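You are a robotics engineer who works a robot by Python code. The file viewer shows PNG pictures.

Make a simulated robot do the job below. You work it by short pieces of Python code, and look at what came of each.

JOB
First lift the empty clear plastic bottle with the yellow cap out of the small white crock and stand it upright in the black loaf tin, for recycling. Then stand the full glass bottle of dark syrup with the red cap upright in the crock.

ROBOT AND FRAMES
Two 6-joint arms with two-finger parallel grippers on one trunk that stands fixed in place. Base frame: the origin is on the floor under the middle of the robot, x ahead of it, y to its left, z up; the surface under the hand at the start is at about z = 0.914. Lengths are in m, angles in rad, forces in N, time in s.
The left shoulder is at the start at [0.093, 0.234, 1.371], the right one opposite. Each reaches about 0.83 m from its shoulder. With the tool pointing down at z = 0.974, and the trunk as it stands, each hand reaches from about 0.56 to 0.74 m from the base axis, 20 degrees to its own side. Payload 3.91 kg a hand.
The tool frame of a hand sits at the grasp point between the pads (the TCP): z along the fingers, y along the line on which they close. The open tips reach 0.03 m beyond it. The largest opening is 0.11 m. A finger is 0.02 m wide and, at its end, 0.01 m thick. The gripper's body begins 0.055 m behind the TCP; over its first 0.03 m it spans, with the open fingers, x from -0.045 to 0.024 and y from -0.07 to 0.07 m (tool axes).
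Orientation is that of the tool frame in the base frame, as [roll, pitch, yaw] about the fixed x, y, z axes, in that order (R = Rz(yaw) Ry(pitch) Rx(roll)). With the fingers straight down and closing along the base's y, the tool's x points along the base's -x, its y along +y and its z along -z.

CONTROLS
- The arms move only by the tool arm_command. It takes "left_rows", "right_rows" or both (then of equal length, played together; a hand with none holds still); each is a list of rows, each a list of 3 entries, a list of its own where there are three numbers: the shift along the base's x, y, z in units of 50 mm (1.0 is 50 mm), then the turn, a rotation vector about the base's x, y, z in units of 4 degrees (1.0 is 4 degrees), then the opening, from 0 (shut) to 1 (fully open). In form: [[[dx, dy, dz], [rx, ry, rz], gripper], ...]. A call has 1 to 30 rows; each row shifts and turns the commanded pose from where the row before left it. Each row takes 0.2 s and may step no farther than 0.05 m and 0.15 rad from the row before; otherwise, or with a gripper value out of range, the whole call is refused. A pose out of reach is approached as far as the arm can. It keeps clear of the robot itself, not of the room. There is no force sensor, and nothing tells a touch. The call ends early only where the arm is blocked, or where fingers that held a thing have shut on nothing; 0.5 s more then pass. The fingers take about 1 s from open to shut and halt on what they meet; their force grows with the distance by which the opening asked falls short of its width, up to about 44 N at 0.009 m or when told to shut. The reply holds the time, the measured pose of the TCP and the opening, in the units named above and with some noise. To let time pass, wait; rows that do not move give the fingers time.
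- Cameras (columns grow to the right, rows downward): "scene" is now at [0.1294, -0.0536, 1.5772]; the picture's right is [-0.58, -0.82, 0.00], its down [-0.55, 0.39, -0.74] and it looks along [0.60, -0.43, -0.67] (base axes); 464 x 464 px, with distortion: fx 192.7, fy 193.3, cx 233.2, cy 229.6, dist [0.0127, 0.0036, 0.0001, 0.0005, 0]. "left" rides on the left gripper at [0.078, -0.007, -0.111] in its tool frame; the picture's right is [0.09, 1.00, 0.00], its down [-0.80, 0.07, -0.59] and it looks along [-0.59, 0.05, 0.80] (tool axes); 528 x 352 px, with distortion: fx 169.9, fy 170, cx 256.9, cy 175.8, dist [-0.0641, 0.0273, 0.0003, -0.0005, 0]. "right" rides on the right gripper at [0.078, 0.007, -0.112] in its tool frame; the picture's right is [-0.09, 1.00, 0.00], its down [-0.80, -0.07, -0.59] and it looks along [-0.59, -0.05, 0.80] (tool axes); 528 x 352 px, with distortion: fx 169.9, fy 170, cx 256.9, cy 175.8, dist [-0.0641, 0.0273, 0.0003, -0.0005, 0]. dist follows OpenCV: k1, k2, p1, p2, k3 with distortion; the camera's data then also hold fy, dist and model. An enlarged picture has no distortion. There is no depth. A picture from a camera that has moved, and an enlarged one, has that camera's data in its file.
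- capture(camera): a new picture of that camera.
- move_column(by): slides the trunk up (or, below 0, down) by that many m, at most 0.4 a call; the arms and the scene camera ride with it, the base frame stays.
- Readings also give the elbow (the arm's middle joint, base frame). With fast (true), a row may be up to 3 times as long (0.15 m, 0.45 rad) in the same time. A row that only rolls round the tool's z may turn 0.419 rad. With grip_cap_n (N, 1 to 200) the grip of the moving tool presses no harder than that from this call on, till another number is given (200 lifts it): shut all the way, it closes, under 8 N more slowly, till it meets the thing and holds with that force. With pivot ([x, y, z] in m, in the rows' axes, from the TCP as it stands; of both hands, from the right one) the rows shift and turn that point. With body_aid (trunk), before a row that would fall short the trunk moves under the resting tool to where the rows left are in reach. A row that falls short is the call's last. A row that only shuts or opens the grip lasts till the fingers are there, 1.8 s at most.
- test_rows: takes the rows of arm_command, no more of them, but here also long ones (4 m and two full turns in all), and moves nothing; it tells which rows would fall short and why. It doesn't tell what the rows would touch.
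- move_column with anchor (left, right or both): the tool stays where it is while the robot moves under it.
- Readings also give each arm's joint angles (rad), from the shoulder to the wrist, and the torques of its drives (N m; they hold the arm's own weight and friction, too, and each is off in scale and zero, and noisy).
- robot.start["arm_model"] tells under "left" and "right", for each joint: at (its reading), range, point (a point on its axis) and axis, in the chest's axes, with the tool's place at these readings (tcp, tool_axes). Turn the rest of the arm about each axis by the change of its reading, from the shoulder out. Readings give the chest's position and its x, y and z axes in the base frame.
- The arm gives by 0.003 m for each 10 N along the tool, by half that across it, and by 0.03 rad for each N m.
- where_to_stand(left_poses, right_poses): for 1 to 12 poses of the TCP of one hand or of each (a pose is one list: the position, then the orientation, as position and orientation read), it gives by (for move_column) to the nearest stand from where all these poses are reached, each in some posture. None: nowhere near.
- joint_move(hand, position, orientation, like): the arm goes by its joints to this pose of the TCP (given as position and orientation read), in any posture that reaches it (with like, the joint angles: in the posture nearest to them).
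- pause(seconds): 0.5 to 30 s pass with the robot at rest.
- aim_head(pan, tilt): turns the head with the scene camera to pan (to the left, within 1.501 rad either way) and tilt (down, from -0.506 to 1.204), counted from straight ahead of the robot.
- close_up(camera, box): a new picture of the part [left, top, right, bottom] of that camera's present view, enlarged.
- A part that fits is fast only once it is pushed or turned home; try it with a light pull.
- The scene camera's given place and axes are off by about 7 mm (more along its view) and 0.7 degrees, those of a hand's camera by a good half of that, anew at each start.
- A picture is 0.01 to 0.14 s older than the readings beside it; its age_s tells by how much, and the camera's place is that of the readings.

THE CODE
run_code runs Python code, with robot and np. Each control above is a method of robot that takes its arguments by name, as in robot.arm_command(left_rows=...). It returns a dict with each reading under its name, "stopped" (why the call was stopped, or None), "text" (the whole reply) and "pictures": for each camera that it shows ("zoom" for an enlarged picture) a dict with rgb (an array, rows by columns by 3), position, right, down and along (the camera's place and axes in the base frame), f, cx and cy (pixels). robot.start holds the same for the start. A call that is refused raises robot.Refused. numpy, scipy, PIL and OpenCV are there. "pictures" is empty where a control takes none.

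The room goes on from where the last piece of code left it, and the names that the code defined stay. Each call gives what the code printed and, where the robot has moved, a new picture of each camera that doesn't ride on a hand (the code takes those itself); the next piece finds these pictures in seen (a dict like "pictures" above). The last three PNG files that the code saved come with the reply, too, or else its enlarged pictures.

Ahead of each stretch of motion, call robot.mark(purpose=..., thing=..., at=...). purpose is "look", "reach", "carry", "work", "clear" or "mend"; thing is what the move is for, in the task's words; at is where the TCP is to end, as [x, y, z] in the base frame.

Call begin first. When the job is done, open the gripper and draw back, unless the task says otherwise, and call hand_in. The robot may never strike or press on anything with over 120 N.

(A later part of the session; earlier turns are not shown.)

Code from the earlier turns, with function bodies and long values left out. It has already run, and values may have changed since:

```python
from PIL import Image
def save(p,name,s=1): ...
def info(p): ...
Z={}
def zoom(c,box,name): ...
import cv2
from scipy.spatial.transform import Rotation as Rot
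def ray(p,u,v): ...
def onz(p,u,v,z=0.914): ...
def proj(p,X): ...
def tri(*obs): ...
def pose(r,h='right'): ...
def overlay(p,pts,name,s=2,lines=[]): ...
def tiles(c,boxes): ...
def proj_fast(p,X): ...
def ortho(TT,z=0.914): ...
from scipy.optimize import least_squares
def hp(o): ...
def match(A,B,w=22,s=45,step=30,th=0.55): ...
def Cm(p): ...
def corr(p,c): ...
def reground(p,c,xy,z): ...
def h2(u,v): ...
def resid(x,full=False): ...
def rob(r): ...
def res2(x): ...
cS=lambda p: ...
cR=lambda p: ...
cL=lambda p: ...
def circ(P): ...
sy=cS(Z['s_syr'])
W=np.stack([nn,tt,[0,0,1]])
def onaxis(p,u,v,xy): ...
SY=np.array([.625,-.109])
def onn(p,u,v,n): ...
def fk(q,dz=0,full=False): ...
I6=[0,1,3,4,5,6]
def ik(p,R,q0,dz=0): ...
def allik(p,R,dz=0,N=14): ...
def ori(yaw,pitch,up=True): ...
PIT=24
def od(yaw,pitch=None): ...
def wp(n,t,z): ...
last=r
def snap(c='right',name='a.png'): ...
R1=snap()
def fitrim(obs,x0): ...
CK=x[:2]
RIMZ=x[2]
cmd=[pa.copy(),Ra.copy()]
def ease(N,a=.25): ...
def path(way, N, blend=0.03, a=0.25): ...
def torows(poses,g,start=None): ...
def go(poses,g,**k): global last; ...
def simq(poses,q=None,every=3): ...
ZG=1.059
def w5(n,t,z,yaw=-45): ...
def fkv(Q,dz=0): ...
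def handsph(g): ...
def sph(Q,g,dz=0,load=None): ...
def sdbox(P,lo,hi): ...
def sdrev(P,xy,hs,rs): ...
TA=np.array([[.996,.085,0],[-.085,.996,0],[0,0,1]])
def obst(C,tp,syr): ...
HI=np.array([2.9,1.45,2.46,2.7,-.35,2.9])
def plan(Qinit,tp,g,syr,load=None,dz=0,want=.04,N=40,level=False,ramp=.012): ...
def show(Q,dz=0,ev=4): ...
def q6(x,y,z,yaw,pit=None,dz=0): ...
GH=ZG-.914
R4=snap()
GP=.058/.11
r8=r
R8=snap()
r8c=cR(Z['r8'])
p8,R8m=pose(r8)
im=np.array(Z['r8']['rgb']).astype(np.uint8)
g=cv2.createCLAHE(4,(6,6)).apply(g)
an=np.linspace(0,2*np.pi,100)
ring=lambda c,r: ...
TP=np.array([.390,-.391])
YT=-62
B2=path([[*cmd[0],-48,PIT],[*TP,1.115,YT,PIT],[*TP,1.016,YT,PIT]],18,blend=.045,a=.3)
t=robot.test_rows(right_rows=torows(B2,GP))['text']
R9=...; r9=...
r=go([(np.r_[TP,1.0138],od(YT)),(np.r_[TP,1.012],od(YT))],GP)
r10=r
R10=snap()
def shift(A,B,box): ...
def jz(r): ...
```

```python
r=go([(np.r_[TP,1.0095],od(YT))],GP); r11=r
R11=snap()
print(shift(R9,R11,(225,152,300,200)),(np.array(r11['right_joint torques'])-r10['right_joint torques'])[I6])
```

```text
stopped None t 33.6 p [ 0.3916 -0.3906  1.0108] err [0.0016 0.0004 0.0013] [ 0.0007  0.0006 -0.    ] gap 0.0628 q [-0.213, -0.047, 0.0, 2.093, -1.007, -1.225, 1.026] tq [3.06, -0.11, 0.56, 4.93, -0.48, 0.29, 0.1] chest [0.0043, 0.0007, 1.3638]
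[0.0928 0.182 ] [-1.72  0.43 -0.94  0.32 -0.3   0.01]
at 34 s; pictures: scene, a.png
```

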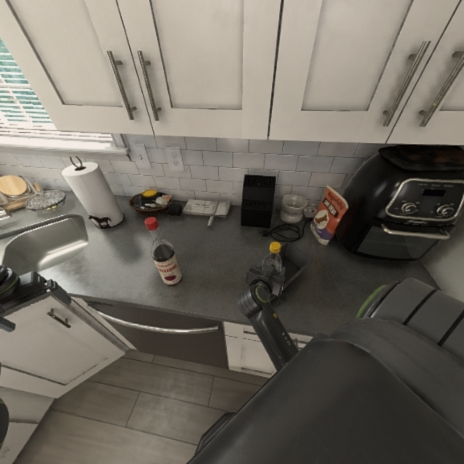

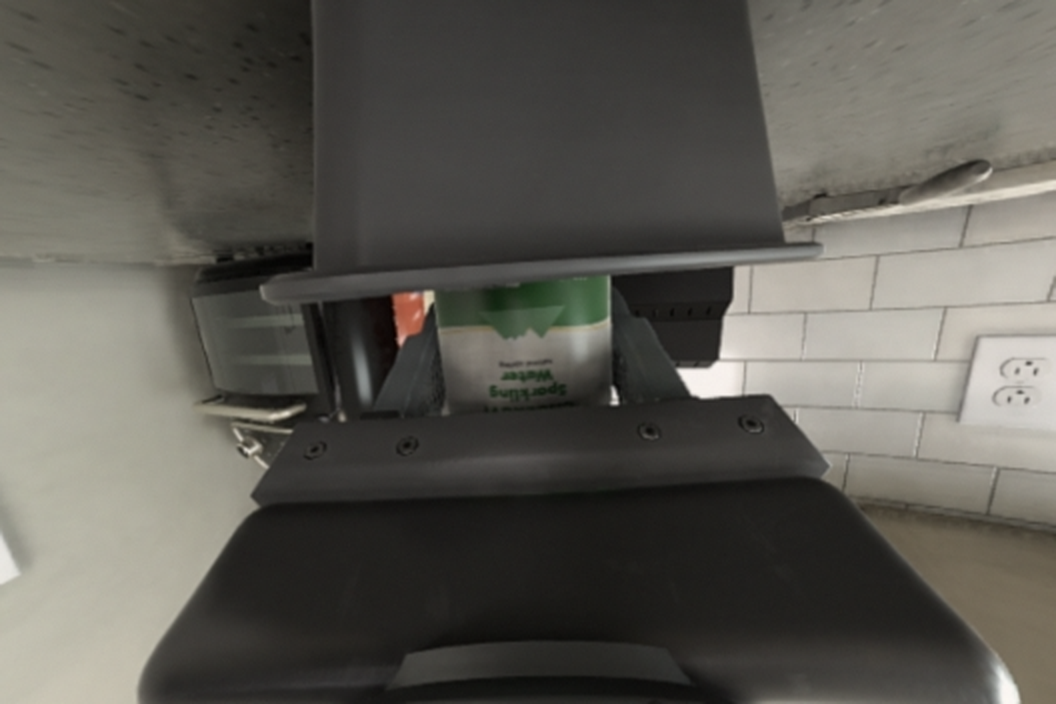

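```python
robot.mark(purpose='clear',thing='empty clear plastic bottle with the yellow cap',at=[.42,-.36,1.15])
r=go([tuple(cmd)],0.95)
R12=snap()
TPm=np.array([.393,-.392])
def obst(C,tp,syr):
    w=C@W.T
    o=dict(cab=sdbox(w,[.727,-2,1.379],[2,.8,3]),h1=sdbox(w,[.685,.38,1.41],[.75,.52,1.7]),h2=sdbox(w,[.685,-.4,1.41],[.75,-.25,1.7]),counter=sdbox(w,[.394,-2,0],[2,2,.914]),
      block=sdbox(w,[.865,.004,.9],[1.04,.15,1.135]),bag=sdbox(w,[.8,-.3,.9],[.95,-.2,1.136]),fry=sdbox(w,[.68,-.8,.9],[1.04,-.3,1.33]),
      tin=sdbox((C-np.r_[.394,-.441,0])@TA.T,[-.064,-.125,.9],[.064,.125,.984]),pb=sdrev(C,tp,[0,.14,.195,.221],[.033,.033,.016,.016]))
    if syr:o['syr']=sdrev(C,SY,[0,.17,.224,.3],[.036,.036,.016,.016])
    return o
YS=25; dS=np.array([np.cos(np.radians(YS)),np.sin(np.radians(YS))])
d=np.array([np.cos(np.radians(YT)),np.sin(np.radians(YT))])
PRE=np.r_[SY-.085*dS,ZG+.012]
Qi=np.array([q6(*cmd[0],YT),q6(*(TP-.02*d),1.07,YT,20),q6(*(TP-.03*d),1.13,-55,15),q6(.44,-.33,1.15,-40,15),q6(.50,-.24,1.12,-10,20),q6(*PRE,YS)])
Q,c,cl=plan(Qi,TPm,.105,True,N=41,want=.035);print(c,cl);show(Q,ev=3)
C,r_,p,R=sph(Q,.105);o=obst(C,TPm,True);print({k:(o[k]-r_).min(1)[::3].round(3) for k in('pb','tin','syr')})
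```

```text
stopped None t 34.8 p [ 0.3912 -0.3921  1.0096] err [ 0.0012 -0.0011  0.0001] [-0.0001  0.0021  0.0013] gap 0.1045 q [-0.216, -0.047, 0.0, 2.093, -1.007, -1.223, 1.028] tq [4.09, 0.17, 0.53, 5.66, -0.78, 0.49, 0.07] chest [0.0044, 0.0007, 1.3637]
0.08857083629310696 {'cab': 0.225, 'h1': 0.363, 'h2': 0.323, 'counter': 0.042, 'block': 0.249, 'bag': 0.252, 'fry': 0.25, 'tin': 0.006, 'pb': 0.009, 'syr': 0.04}
   [ 0.39  -0.391  1.01 ] yaw -62 pit 24 roll -0 [-0.22 -0.05  2.09 -1.01 -1.22  1.03]
   [ 0.396 -0.396  1.061] yaw -58 pit 19 roll -3 [-0.21 -0.03  2.21 -1.   -1.19  0.85]
   [ 0.398 -0.397  1.107] yaw -54 pit 14 roll -7 [-0.2   0.    2.31 -0.97 -1.17  0.68]
   [ 0.404 -0.394  1.14 ] yaw -49 pit 10 roll -12 [-0.18  0.04  2.39 -0.9  -1.14  0.53]
   [ 0.415 -0.387  1.157] yaw -44 pit 9 roll -16 [-0.16  0.08  2.42 -0.8  -1.13  0.38]
   [ 0.432 -0.374  1.162] yaw -37 pit 9 roll -19 [-0.14  0.11  2.43 -0.68 -1.11  0.26]
   [ 0.45  -0.353  1.158] yaw -31 pit 11 roll -20 [-0.11  0.11  2.42 -0.55 -1.09  0.15]
   [ 0.469 -0.326  1.15 ] yaw -23 pit 14 roll -18 [-0.08  0.08  2.4  -0.41 -1.08  0.06]
   [ 0.486 -0.296  1.139] yaw -16 pit 17 roll -15 [-0.06  0.05  2.36 -0.28 -1.07 -0.02]
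   [ 0.5   -0.268  1.127] yaw -8 pit 19 roll -13 [-0.03  0.02  2.32 -0.14 -1.06 -0.1 ]
   [ 0.512 -0.24   1.113] yaw -1 pit 21 roll -10 [-0.01  0.    2.27 -0.01 -1.06 -0.18]
   [ 0.524 -0.212  1.099] yaw 7 pit 23 roll -7 [ 0.01 -0.01  2.21  0.12 -1.06 -0.26]
   [ 0.535 -0.183  1.086] yaw 15 pit 24 roll -4 [ 0.04 -0.03  2.14  0.24 -1.05 -0.33]
   [ 0.545 -0.154  1.074] yaw 22 pit 24 roll -1 [ 0.07 -0.04  2.06  0.37 -1.05 -0.41]
   [ 0.548 -0.145  1.071] yaw 25 pit 24 roll -0 [ 0.08 -0.05  2.03  0.41 -1.04 -0.44]
{'pb': array([0.009, 0.017, 0.025, 0.03 , 0.035, 0.038, 0.036, 0.036, 0.041,
       0.055, 0.069, 0.088, 0.108, 0.111]), 'tin': array([0.006, 0.034, 0.052, 0.072, 0.086, 0.093, 0.094, 0.094, 0.094,
       0.094, 0.093, 0.093, 0.095, 0.1  ]), 'syr': array([0.232, 0.238, 0.255, 0.263, 0.258, 0.245, 0.215, 0.178, 0.14 ,
       0.106, 0.078, 0.055, 0.042, 0.04 ])}
at 35 s; pictures: scene, a.png
```

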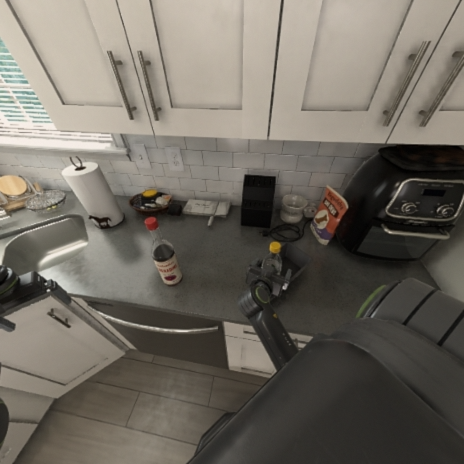

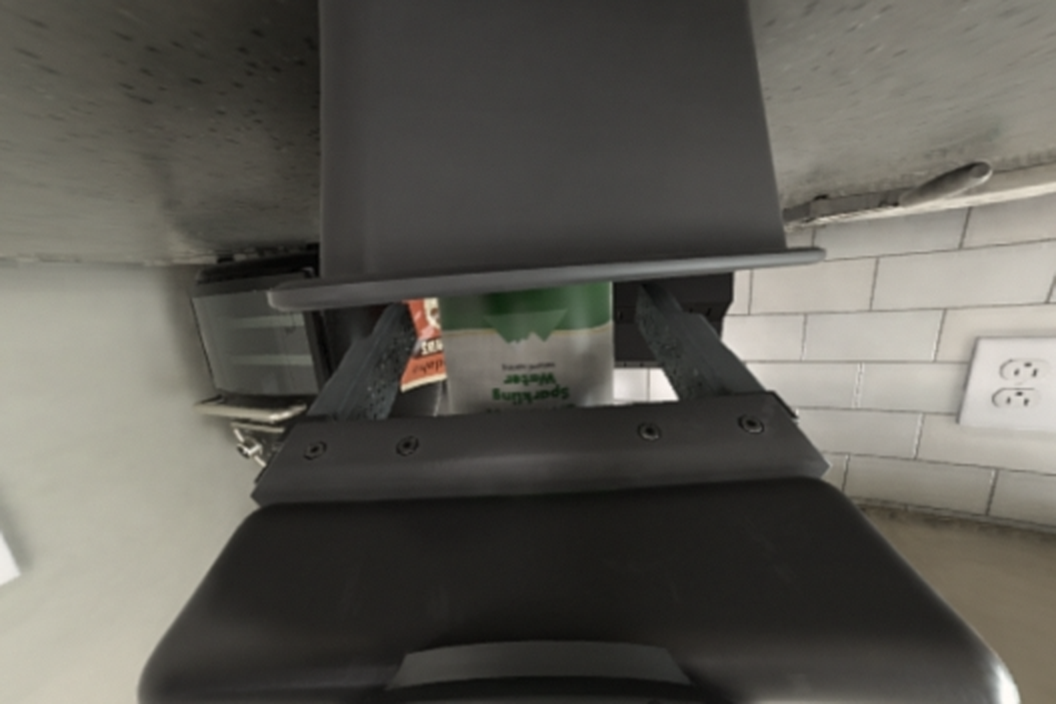

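```python
def clear(poses,g,syr,load=None):
    q=np.array(last['right_joint angles']);QQ=[]
    for p,R in poses:
        q,e=ik(p-[.003,-.002,0],R,q);QQ.append(q[I6])
        if e>1e-3:print('unreached',p,e)
    QQ=np.array(QQ);C,r_,p,R=sph(QQ,g,0,load);o=obst(C,TPm,syr)
    print('min',QQ.min(0).round(2),'max',QQ.max(0).round(2),'step',np.abs(np.diff(QQ,axis=0)).max(0).round(2))
    print({k:round(float((v-r_).min()),3) for k,v in o.items()});print('pb',(o['pb']-r_).min(1).round(3));return QQ
C1=path([[*cmd[0],YT,PIT],[*(TP-.008*d),1.09,-60,18],[.402,-.392,1.18,-52,9],[.475,-.32,1.172,-22,14],[*PRE,YS,PIT]],22,blend=.04,a=.2)
clear(C1,.105,True);print(robot.test_rows(right_rows=torows(C1,1.0))['text'])
```

```text
min [-0.22 -0.1   2.03 -1.05 -1.24 -0.44] max [ 0.08  0.07  2.47  0.41 -1.02  1.02] step [0.03 0.04 0.07 0.12 0.04 0.1 ]
{'cab': 0.236, 'h1': 0.336, 'h2': 0.326, 'counter': 0.047, 'block': 0.254, 'bag': 0.262, 'fry': 0.258, 'tin': 0.011, 'pb': 0.011, 'syr': 0.04}
pb [0.011 0.014 0.014 0.021 0.031 0.029 0.033 0.035 0.031 0.029 0.033 0.04
 0.043 0.049 0.059 0.069 0.082 0.099 0.109 0.111 0.112 0.113]
every row is in reach
at 35 s; pictures: scene
```

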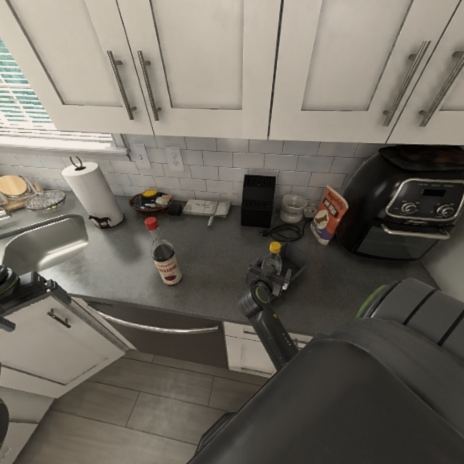

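```python
robot.mark(purpose='reach',thing='full glass bottle of dark syrup with the red cap',at=[float(SY[0]),float(SY[1]),ZG])
r=go(C1,[.95]*3+[1.0]*19); r13=r
R13=snap()
p=zoom('right',[140,30,380,210],'r13');save(p,'r13.png',2)
p=zoom('scene',[130,160,320,350],'s13');save(p,'s13.png',2)
```

```text
stopped None t 39.7 p [ 0.5501 -0.1435  1.0696] err [ 0.0021  0.0014 -0.0014] [0.0017 0.0007 0.0025] gap 0.1103 q [0.08, -0.044, 0.0, 2.033, 0.417, -1.044, -0.436] tq [9.35, -0.79, 0.52, 5.96, 0.28, 0.72, 0.11] chest [0.0056, -0.0002, 1.3642]
r13 (354, 528, 3) {'position': [0.4252, -0.195, 1.0454], 'right': [-0.3903, 0.9171, 0.082], 'down': [-0.1663, -0.1577, 0.9733], 'along': [0.9056, 0.3662, 0.2141], 'f': 322.1, 'cx': 257.5, 'cy': 287.2, 'age_s': 0.05}
s13 (464, 464, 3) {'position': [0.1297, -0.0513, 1.5762], 'right': [-0.5768, -0.8169, 0.0026], 'down': [-0.55, 0.386, -0.7406], 'along': [0.604, -0.4286, -0.6719], 'f': 472.4, 'cx': 252.0, 'cy': 170.5, 'age_s': 0.049}
at 40 s; pictures: scene, a.png, r13.png, s13.png
```

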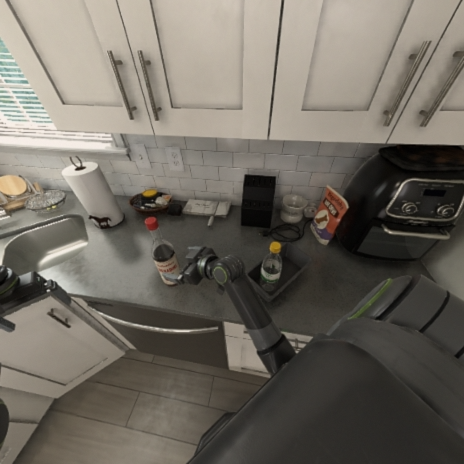

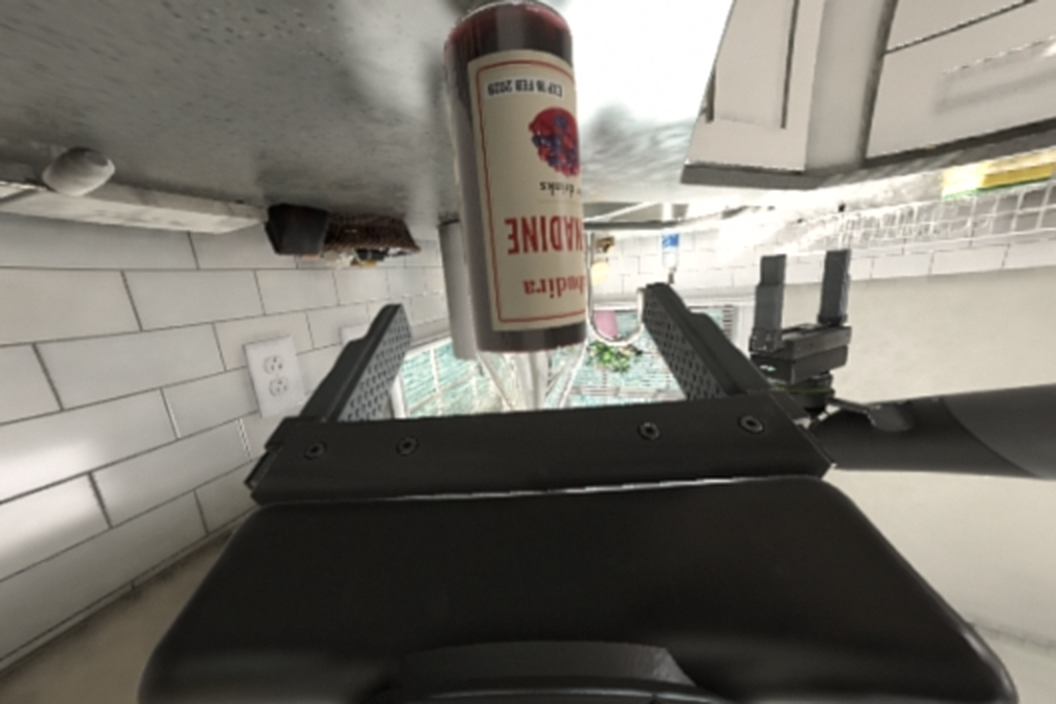

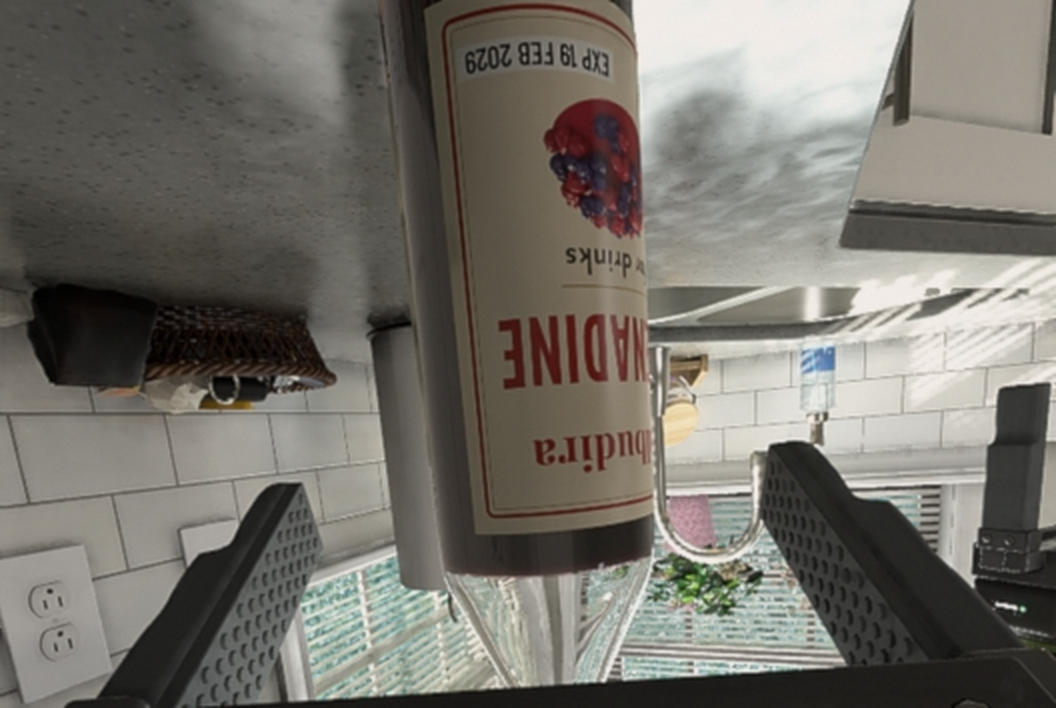

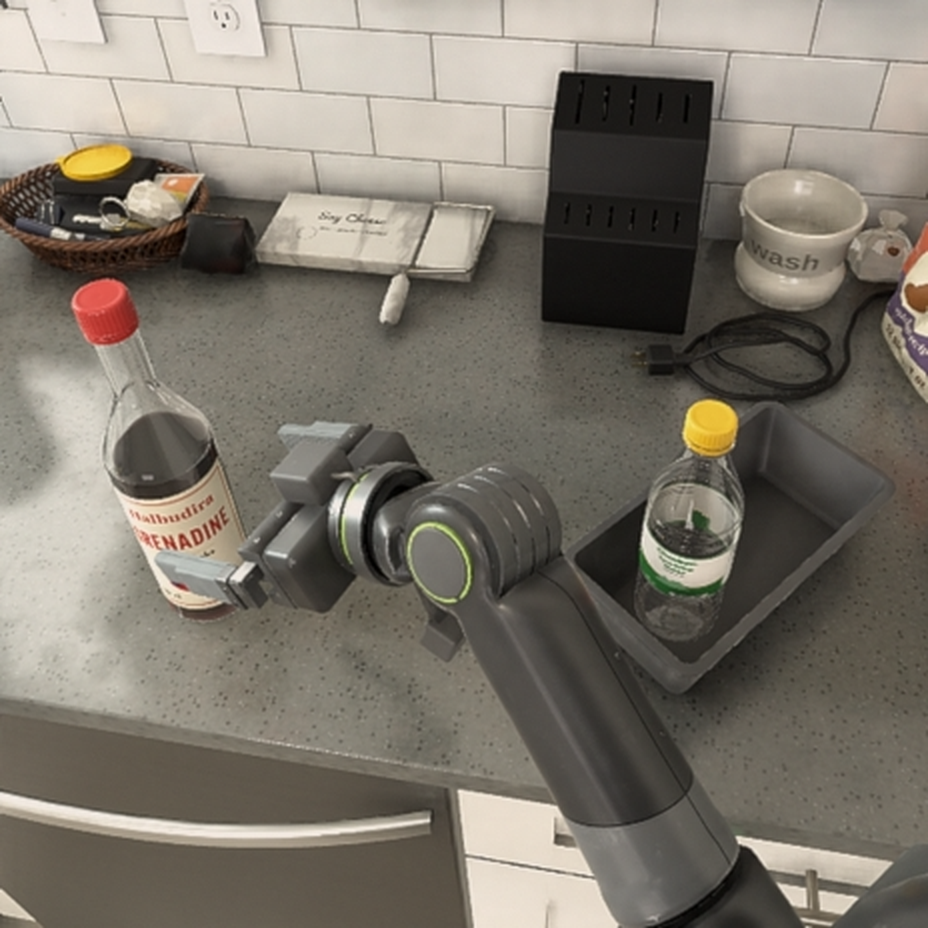

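```python
r13c=cR(Z['r13'])
for nme,uv in dict(l0=(385,60),r0=(637,50),l1=(433,490),r1=(655,480),shl=(443,570),shr=(655,558)).items(): print(nme,onaxis(r13c,*h2(*uv),SY))
print(tri((r13c,*h2(476,533)),(sy,*h2(560,500))),tri((r13c,*h2(610,76)),(sy,*h2(532,797))))
print('plastic cap',onz(cS(Z['s13']),*h2(712,417),1.133))
LOAD=np.array([[h-GH,r] for h,r in[(.02,.041),(.06,.038),(.1,.038),(.15,.038),(.2,.025),(.24,.017),(.287,.019)]])
Qi=np.array([q6(*SY,ZG+.05,25)]+[q6(*w) for w in [[.6,-.2,1.16,18],[.57,-.3,1.2,8],[.55,-.42,1.2,-10],[.54,-.55,1.19,-28],[.54,-.66,1.19,-42]]]+[q6(*w5(.9,-.102,1.188))])
Q,c,cl=plan(Qi,TPm,.072,False,LOAD,level=True,want=.045);print(round(c,3),cl);show(Q)
p=zoom('scene',[268,183,316,231],'s14');save(p,'s14.png',2)
```

```text
l0 (np.float64(0.0219), -0.034)
r0 (np.float64(0.0271), 0.0383)
l1 (np.float64(0.1445), -0.0338)
r1 (np.float64(0.1471), 0.0388)
shl (np.float64(0.1713), -0.0335)
shr (np.float64(0.1725), 0.0378)
(array([ 0.6031, -0.1388,  1.0698]), [0.0001, 0.0001]) (array([ 0.5883, -0.0953,  0.9559]), [0.0009, 0.0009])
plastic cap [ 0.3924 -0.389   1.133 ]
0.255 {'cab': 0.03, 'h1': 0.194, 'h2': 0.132, 'counter': 0.029, 'block': 0.04, 'bag': 0.044, 'fry': 0.053, 'tin': 0.041, 'pb': 0.042}
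   [ 0.625 -0.109  1.109] yaw 25 pit 24 roll -0 [ 0.34 -0.08  1.84  0.31 -1.07 -0.35]
   [ 0.591 -0.179  1.134] yaw 21 pit 24 roll 0 [ 0.27  0.11  2.04  0.38 -1.16 -0.18]
   [ 0.561 -0.236  1.172] yaw 18 pit 24 roll -0 [ 0.25  0.36  2.19  0.47 -1.22  0.05]
   [ 0.545 -0.294  1.213] yaw 13 pit 24 roll 0 [ 0.25  0.69  2.26  0.58 -1.19  0.32]
   [ 0.535 -0.358  1.234] yaw 10 pit 24 roll -0 [ 0.15  1.05  2.23  0.69 -0.97  0.55]
   [ 0.524 -0.408  1.231] yaw 10 pit 24 roll -0 [-0.02  1.33  2.16  0.74 -0.66  0.68]
   [ 0.511 -0.441  1.202] yaw 10 pit 24 roll 0 [-0.19  1.42  2.08  0.69 -0.43  0.73]
   [ 0.518 -0.521  1.174] yaw 1 pit 24 roll -0 [-0.24  1.4   1.9   0.62 -0.35  0.79]
   [ 0.533 -0.635  1.164] yaw -17 pit 24 roll 0 [-0.13  1.32  1.65  0.54 -0.45  0.87]
   [ 0.548 -0.695  1.171] yaw -34 pit 24 roll -0 [ 0.06  1.22  1.5   0.39 -0.69  0.93]
   [ 0.564 -0.709  1.188] yaw -45 pit 24 roll -0 [ 0.22  1.14  1.45  0.25 -0.92  0.97]
s14 (464, 464, 3) {'position': [0.1297, -0.0513, 1.5762], 'right': [-0.5768, -0.8169, 0.0026], 'down': [-0.55, 0.386, -0.7406], 'along': [0.604, -0.4286, -0.6719], 'f': 1871.3, 'cx': -337.6, 'cy': 450.7, 'age_s': 0.049}
at 40 s; pictures: s14.png
```

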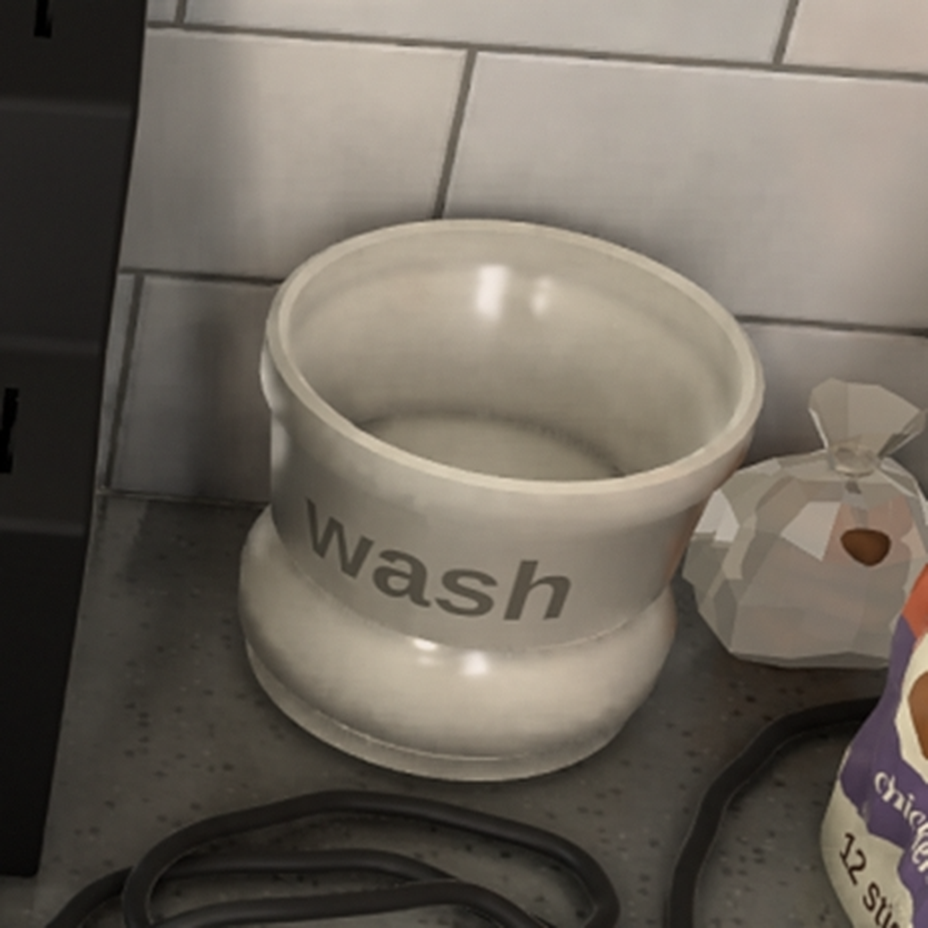

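```python
SYg=SY-.002*dS+.0005*np.array([-dS[1],dS[0]])
r=go(path([[*cmd[0],YS,PIT],[*SYg,ZG,YS,PIT]],6,a=.35),1.0)
R14=snap(name='a.png')
r=go([tuple(cmd)],0.0); r15=r
R15=snap(name='b.png')
p=zoom('scene',[120,200,220,300],'s15');save(p,'s15.png',2)
```

```text
stopped None t 41.3 p [ 0.6244 -0.1086  1.0571] err [ 0.0014  0.0008 -0.0019] [0.001  0.0004 0.0006] gap 0.1103 q [0.269, -0.093, 0.0, 1.747, 0.354, -0.929, -0.44] tq [12.06, -2.33, 0.7, 6.23, 0.18, 0.79, 0.06] chest [0.0056, 0.0011, 1.3642]
stopped None t 42.7 p [ 0.6236 -0.108   1.0582] err [ 0.0006  0.0014 -0.0008] [-0.002  -0.001   0.0002] gap 0.0697 q [0.269, -0.093, 0.0, 1.749, 0.351, -0.93, -0.44] tq [11.21, -0.26, 0.41, 5.28, -0.24, 0.52, 0.16] chest [0.0054, 0.0015, 1.3636]
s15 (464, 464, 3) {'position': [0.1299, -0.0502, 1.5763], 'right': [-0.5766, -0.817, 0.0032], 'down': [-0.5502, 0.3854, -0.7408], 'along': [0.604, -0.4289, -0.6717], 'f': 898.1, 'cx': 525.4, 'cy': 137.3, 'age_s': 0.048}
at 43 s; pictures: scene, a.png, b.png, s15.png
```

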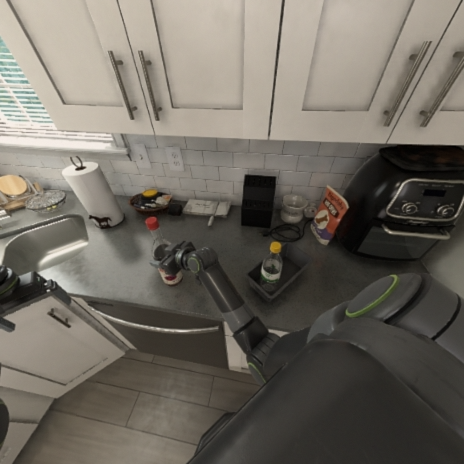

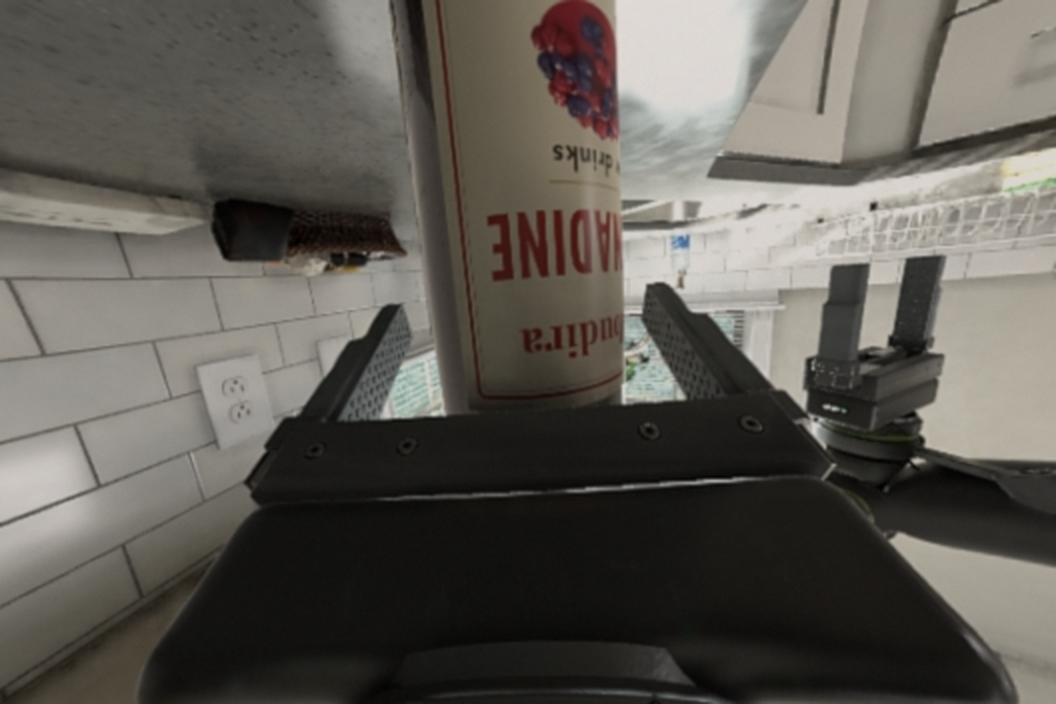

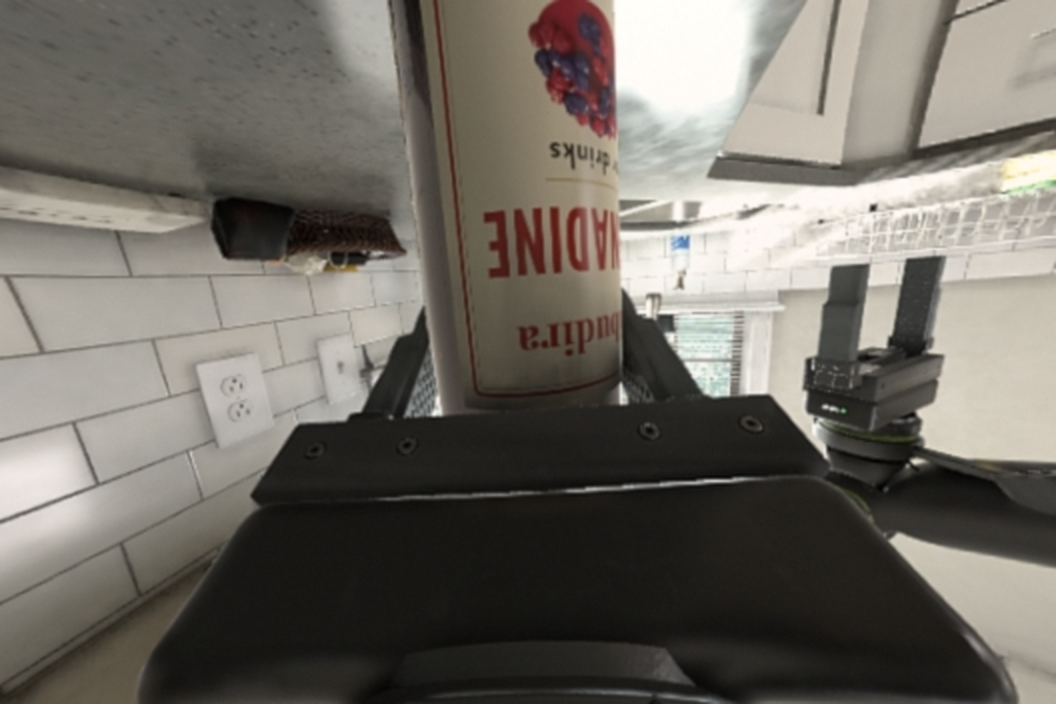

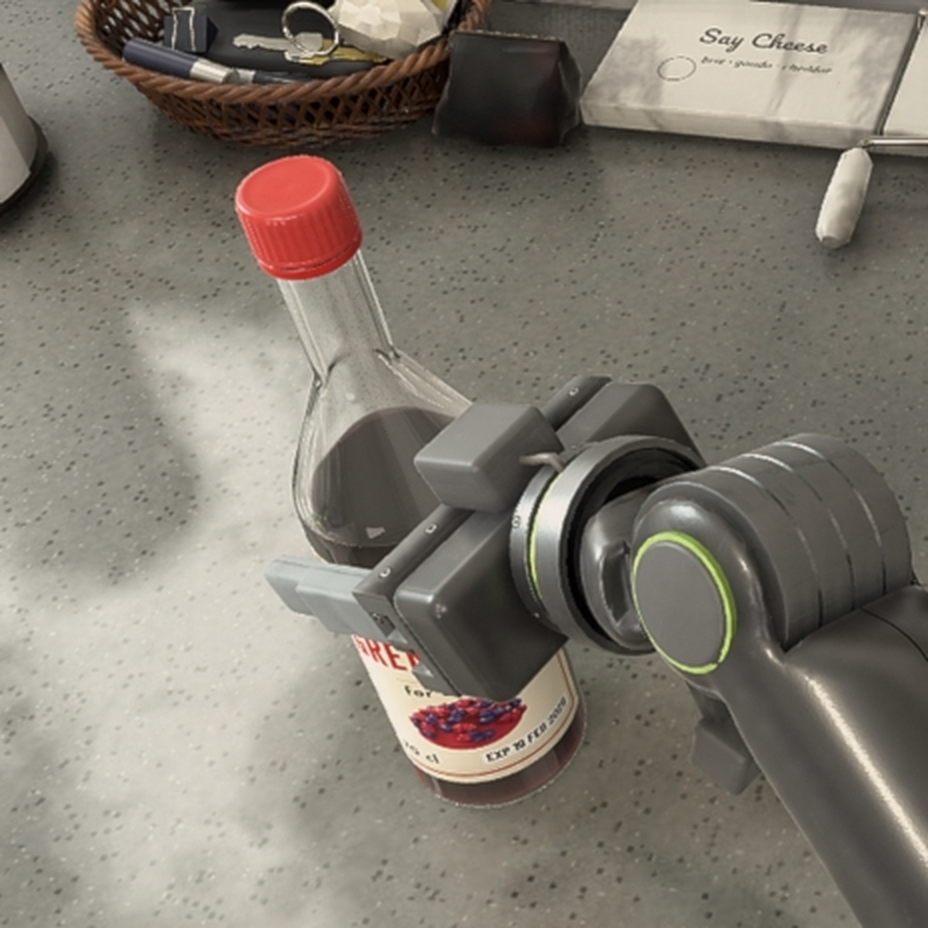

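```python
robot.mark(purpose='carry',thing='full glass bottle of dark syrup with the red cap',at=[float(CK[0]),float(CK[1]),1.108])
r=go(path([[*SYg,ZG,YS,PIT],[*(SYg+[-.002,-.006]),ZG+.04,YS,PIT]],5,a=.4),0.0); r16=r
R16=snap(name='b.png');print(shift(R15,R16,(235,20,305,195)))
p=zoom('scene',[120,195,220,295],'s16');save(p,'s16.png',2)
for ws in([[.57,-.25,1.205,15],[.53,-.39,1.228,5],[.52,-.52,1.187,-12],[.548,-.685,1.187,-42]],
          [[.56,-.26,1.215,15],[.52,-.40,1.23,5],[.515,-.51,1.187,-10],[.545,-.685,1.187,-42]],
          [[.56,-.27,1.21,18],[.525,-.40,1.22,10],[.52,-.51,1.185,-8],[.545,-.685,1.185,-40]]):
    D1=path([[*cmd[0],YS,PIT]]+[w+[PIT] for w in ws]+[[*CK,1.185,-45,PIT]],30,blend=.06,a=.18)
    clear(D1,.072,False,LOAD)
```

```text
stopped None t 44.4 p [ 0.623  -0.1155  1.0979] err [ 0.002  -0.0001 -0.0011] [-0.0014  0.0015 -0.0002] gap 0.0697 q [0.309, -0.068, 0.0, 1.85, 0.33, -1.054, -0.365] tq [19.63, -1.65, 0.44, 10.79, 0.98, 3.09, 0.08] chest [0.0089, 0.0012, 1.3633]
[-0.0111 -0.0316]
s16 (464, 464, 3) {'position': [0.1331, -0.0516, 1.5759], 'right': [-0.5768, -0.8169, 0.0037], 'down': [-0.5516, 0.3861, -0.7393], 'along': [0.6026, -0.4284, -0.6733], 'f': 897.4, 'cx': 525.1, 'cy': 160.6, 'age_s': 0.023}
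min [-0.13 -0.06  1.01  0.28 -1.27 -0.36] max [ 0.51  1.32  2.23  0.61 -0.72  1.1 ] step [0.09 0.14 0.13 0.06 0.09 0.11]
{'cab': 0.022, 'h1': 0.174, 'h2': 0.137, 'counter': 0.021, 'block': 0.037, 'bag': 0.058, 'fry': 0.067, 'tin': 0.057, 'pb': 0.029}
pb [0.133 0.127 0.116 0.1   0.082 0.064 0.047 0.036 0.039 0.049 0.038 0.034
 0.034 0.031 0.029 0.032 0.04  0.052 0.066 0.08  0.095 0.11  0.128 0.148
 0.167 0.169 0.166 0.161 0.152 0.149]
min [-0.16 -0.06  1.01  0.28 -1.28 -0.36] max [ 0.51  1.35  2.26  0.62 -0.69  1.13] step [0.1  0.14 0.13 0.07 0.11 0.12]
{'cab': 0.024, 'h1': 0.177, 'h2': 0.136, 'counter': 0.022, 'block': 0.04, 'bag': 0.058, 'fry': 0.066, 'tin': 0.054, 'pb': 0.033}
pb [0.134 0.127 0.116 0.1   0.082 0.064 0.047 0.038 0.043 0.052 0.041 0.037
 0.037 0.034 0.033 0.035 0.043 0.053 0.066 0.08  0.094 0.11  0.127 0.148
 0.168 0.17  0.167 0.161 0.152 0.149]
min [-0.15 -0.06  1.01  0.28 -1.23 -0.36] max [ 0.51  1.34  2.21  0.72 -0.63  1.09] step [0.1  0.14 0.13 0.08 0.11 0.12]
{'cab': 0.027, 'h1': 0.179, 'h2': 0.134, 'counter': 0.021, 'block': 0.039, 'bag': 0.058, 'fry': 0.064, 'tin': 0.055, 'pb': 0.028}
pb [0.133 0.126 0.112 0.094 0.074 0.054 0.038 0.033 0.043 0.038 0.029 0.028
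 0.028 0.028 0.032 0.038 0.047 0.059 0.071 0.085 0.1   0.115 0.132 0.151
 0.17  0.172 0.168 0.162 0.152 0.149]
at 44 s; pictures: scene, b.png, s16.png
```

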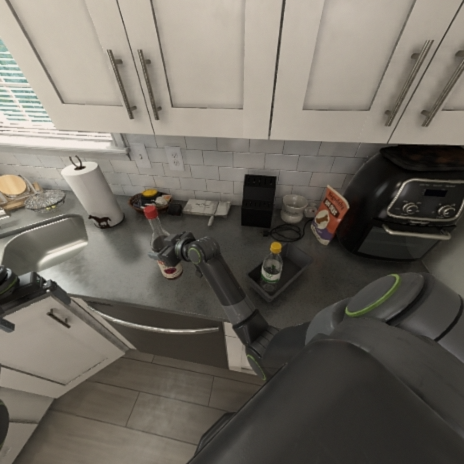

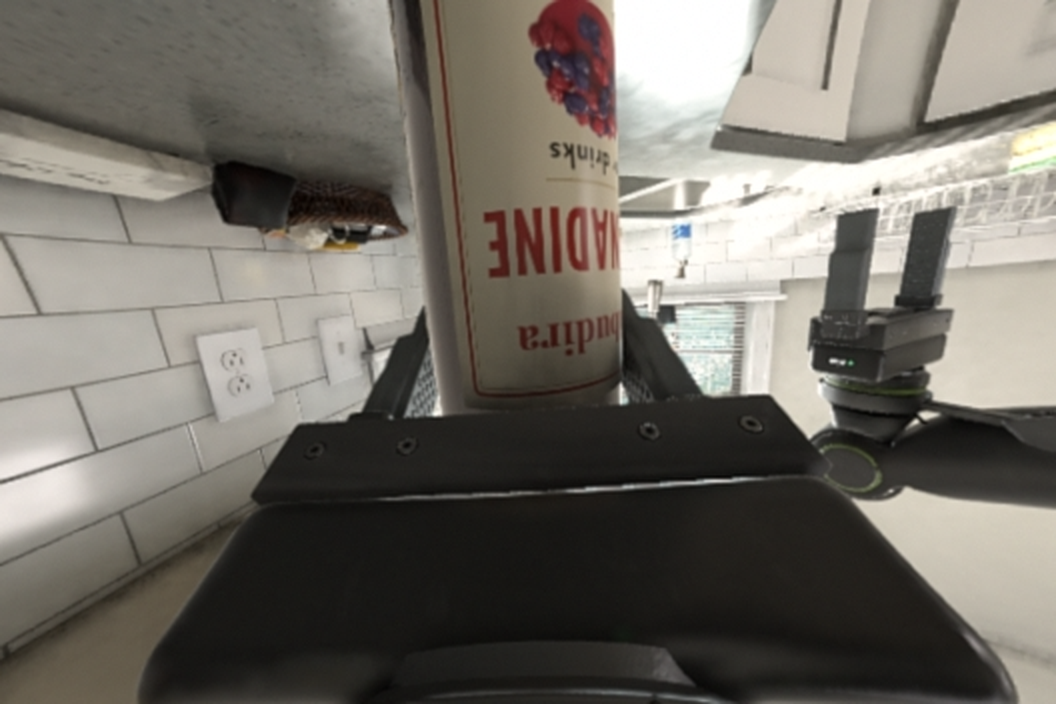

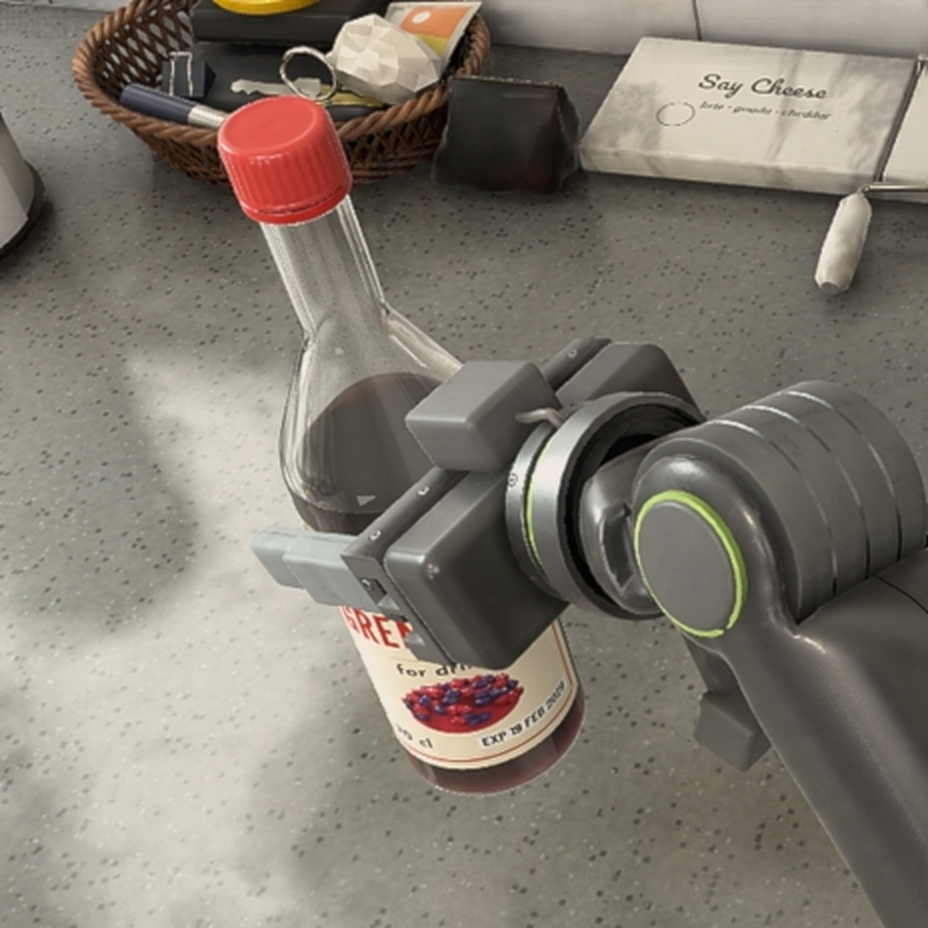

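```python
print('cab underside at wall',onn(cR(R1),450,218,1.04),onn(cR(R4),470,264,1.04))
from scipy.optimize import minimize
def ikv(poses,Q0):
    P=np.array([p for p,R in poses]);RR=np.array([R for p,R in poses]);Q=Q0.copy()
    for i in range(6):
        p,R,J,A=fkv(Q);e=np.c_[P-p,Rot.from_matrix(RR@R.transpose(0,2,1)).as_rotvec()]
        Jm=np.concatenate([np.cross(A,p[:,None]-J),A],2).transpose(0,2,1);Q+=np.clip(np.linalg.solve(Jm,e[...,None])[...,0],-.3,.3)
    return Q
w0=np.array([[.56,-.26,1.215,15],[.52,-.40,1.23,5],[.515,-.51,1.185,-8],[.545,-.685,1.183,-40]]);scl=np.array([.02,.02,.02,8])
mk=lambda x:path([[*cmd[0],YS,PIT]]+[[*w,PIT] for w in w0+x.reshape(4,4)*scl]+[[*CK,1.183,-45,PIT]],30,blend=.06,a=.18)
Q0=clear(mk(np.zeros(16)),.072,False,LOAD)
def f(x):
    Q=ikv(mk(x),Q0);C,r_,p,R=sph(Q,.072,0,LOAD);o=obst(C,TPm,False);o.pop('counter');d=np.min(list(o.values()),0)-r_
    return np.r_[np.maximum(.043-d,0).ravel()*300,np.maximum(Q-HI,0).ravel()*30,x*.6,x[14]*10]
s=least_squares(f,np.zeros(16));print(w0+s.x.reshape(4,4)*scl);D1=mk(s.x);clear(D1,.072,False,LOAD)
print(np.array([W@p for p,R in D1]).round(3)[::2]);print(robot.test_rows(right_rows=torows(D1,0))['text'])
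```

```text
cab underside at wall [1.04   0.4874 1.3778] [1.04   0.2112 1.3791]
min [-0.18 -0.06  1.01  0.28 -1.28 -0.36] max [ 0.51  1.36  2.26  0.62 -0.65  1.12] step [0.1  0.14 0.13 0.06 0.11 0.12]
{'cab': 0.025, 'h1': 0.177, 'h2': 0.136, 'counter': 0.022, 'block': 0.04, 'bag': 0.058, 'fry': 0.064, 'tin': 0.052, 'pb': 0.034}
pb [0.134 0.127 0.116 0.1   0.082 0.064 0.047 0.038 0.043 0.052 0.041 0.037
 0.037 0.034 0.034 0.037 0.046 0.058 0.071 0.084 0.099 0.114 0.131 0.151
 0.169 0.171 0.167 0.161 0.152 0.148]
[[  0.5556  -0.2549   1.2264  12.3401]
 [  0.4943  -0.4041   1.2325  12.7853]
 [  0.5199  -0.4955   1.1657  -1.8889]
 [  0.5426  -0.7187   1.1789 -41.7756]]
min [-0.22 -0.06  1.01  0.28 -1.35 -0.35] max [ 0.51  1.45  2.3   0.71 -0.48  1.06] step [0.13 0.21 0.13 0.1  0.2  0.16]
{'cab': 0.035, 'h1': 0.176, 'h2': 0.131, 'counter': 0.022, 'block': 0.042, 'bag': 0.043, 'fry': 0.056, 'tin': 0.042, 'pb': 0.042}
pb [0.134 0.129 0.118 0.104 0.088 0.071 0.055 0.043 0.049 0.057 0.045 0.043
 0.043 0.043 0.042 0.043 0.051 0.064 0.078 0.093 0.108 0.125 0.142 0.16
 0.179 0.182 0.174 0.164 0.152 0.148]
[[ 0.522  0.354  1.102]
 [ 0.53   0.33   1.123]
 [ 0.545  0.29   1.158]
 [ 0.561  0.246  1.196]
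 [ 0.581  0.195  1.223]
 [ 0.604  0.138  1.229]
 [ 0.631  0.083  1.227]
 [ 0.67   0.045  1.205]
 [ 0.712  0.019  1.177]
 [ 0.756 -0.013  1.169]
 [ 0.798 -0.048  1.172]
 [ 0.84  -0.082  1.175]
 [ 0.886 -0.112  1.178]
 [ 0.939 -0.112  1.181]
 [ 0.972 -0.104  1.183]]
every row is in reach
at 44 s; pictures: scene
```

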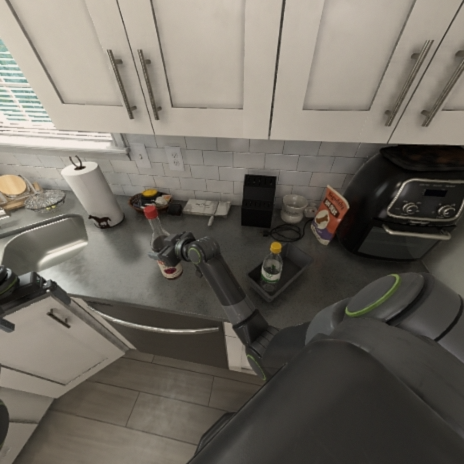

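```python
x=s.x*.65; x[12:]=[0,-.4,0,0]
D1=mk(x);clear(D1,.072,False,LOAD)
t=robot.test_rows(right_rows=torows(D1,0))['text'];print(t)
if t.startswith('every'):
    r=go(D1,0.0); r17=r
    R17=snap(name='b.png');print(shift(R15,R17,(235,20,305,195)))
    p=zoom('scene',[250,130,350,230],'s17');save(p,'s17.png',2)
```

```text
min [-0.19 -0.06  1.01  0.28 -1.32 -0.35] max [ 0.51  1.4   2.28  0.68 -0.56  1.07] step [0.11 0.18 0.13 0.08 0.17 0.13]
{'cab': 0.035, 'h1': 0.177, 'h2': 0.134, 'counter': 0.022, 'block': 0.039, 'bag': 0.056, 'fry': 0.062, 'tin': 0.046, 'pb': 0.039}
pb [0.134 0.128 0.117 0.103 0.086 0.069 0.053 0.042 0.046 0.056 0.044 0.041
 0.04  0.039 0.039 0.04  0.048 0.06  0.073 0.087 0.101 0.117 0.134 0.152
 0.172 0.174 0.169 0.162 0.152 0.148]
every row is in reach
stopped None t 51.4 p [ 0.6191 -0.7634  1.1838] err [ 0.0014 -0.0009  0.0008] [0.0045 0.0024 0.0011] gap 0.0697 q [0.492, 1.04, 0.0, 1.044, 0.29, -0.744, 0.686] tq [20.92, 21.55, 0.69, 7.27, -1.42, 2.71, 0.05] chest [0.0083, -0.0047, 1.3639]
[-0.005  0.612]
s17 (464, 464, 3) {'position': [0.1332, -0.0577, 1.5756], 'right': [-0.5768, -0.8169, 0.0005], 'down': [-0.5517, 0.3891, -0.7378], 'along': [0.6025, -0.4258, -0.675], 'f': 899.6, 'cx': -78.1, 'cy': 461.9, 'age_s': 0.054}
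at 51 s; pictures: scene, b.png, s17.png
```

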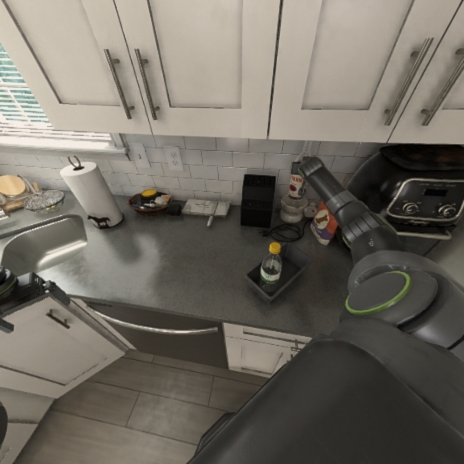

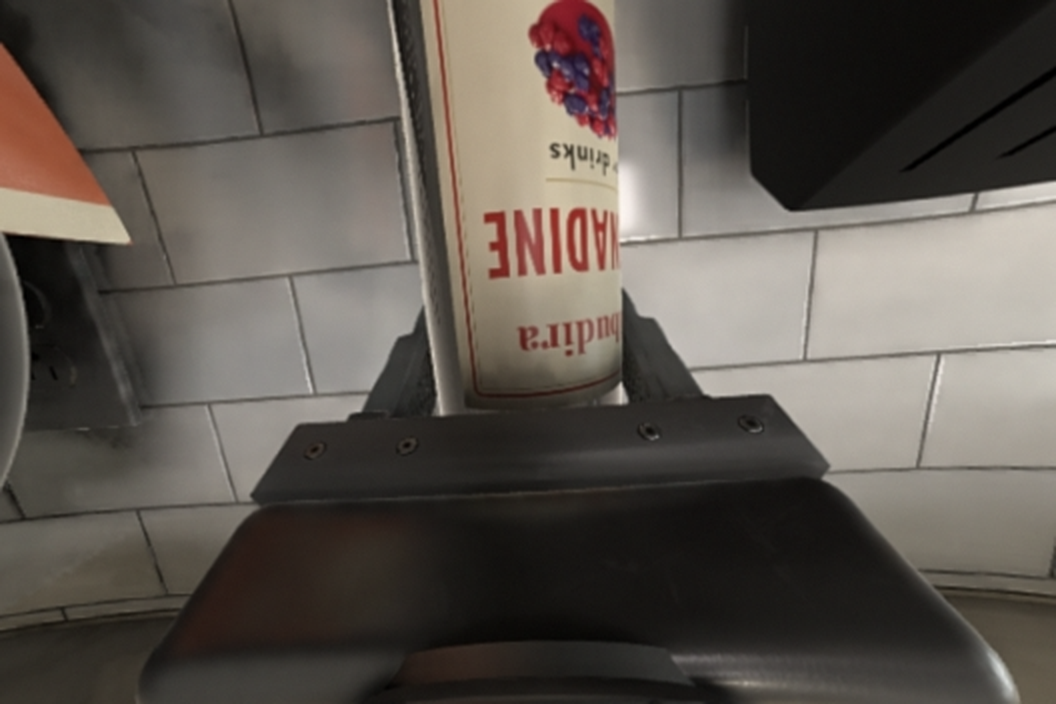

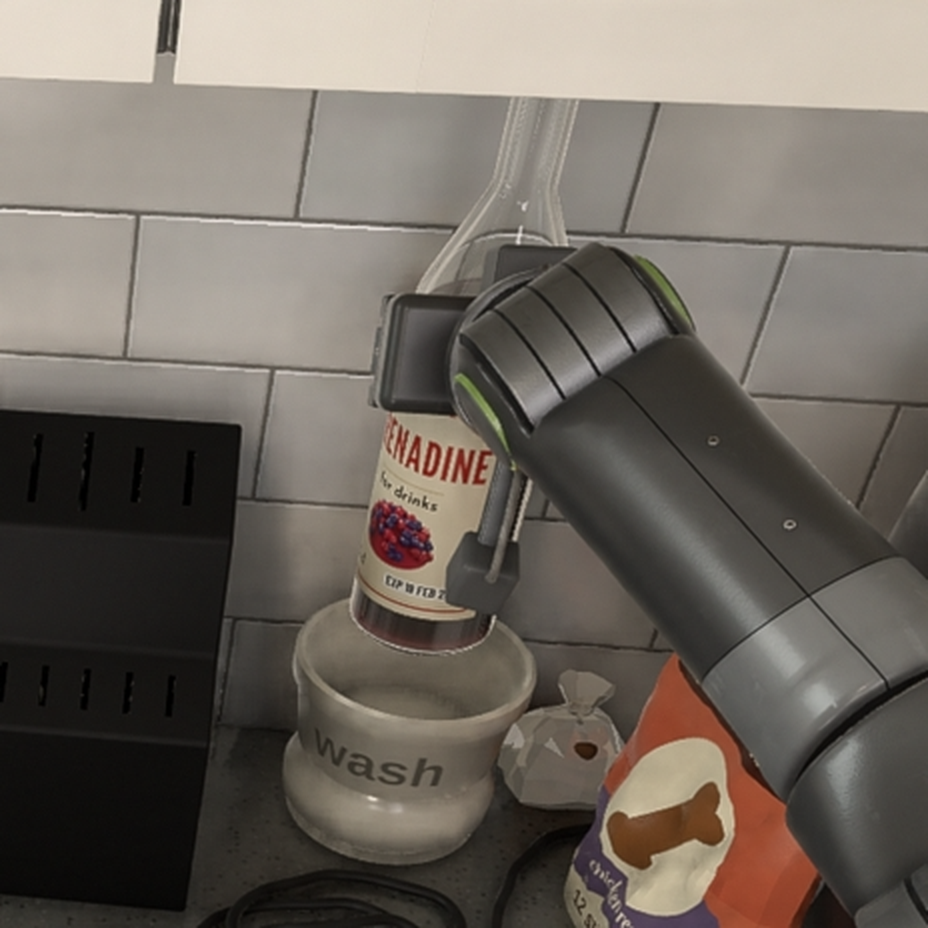

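```python
s17=cS(Z['s17']);p17,_=pose(r17);zb=p17[2]-(1.0582-.914)
print('foot',circ([onz(s17,*h2(*uv),zb+.002) for uv in[(351,612),(366,635),(395,649),(430,654),(465,649),(488,634),(496,617)]]),CK,zb)
overlay(s17,[],'a.png',2,[ring(np.r_[CK,RIMZ],.0626),ring(np.r_[CK,zb+.002],.0363),ring(np.r_[CK,.9643],.045),ring(np.r_[CK,zb+.224],.015)])
```

```text
foot [ 0.6212 -0.7629  0.0367] [ 0.6177 -0.7625] 1.0396
at 51 s; pictures: a.png
```

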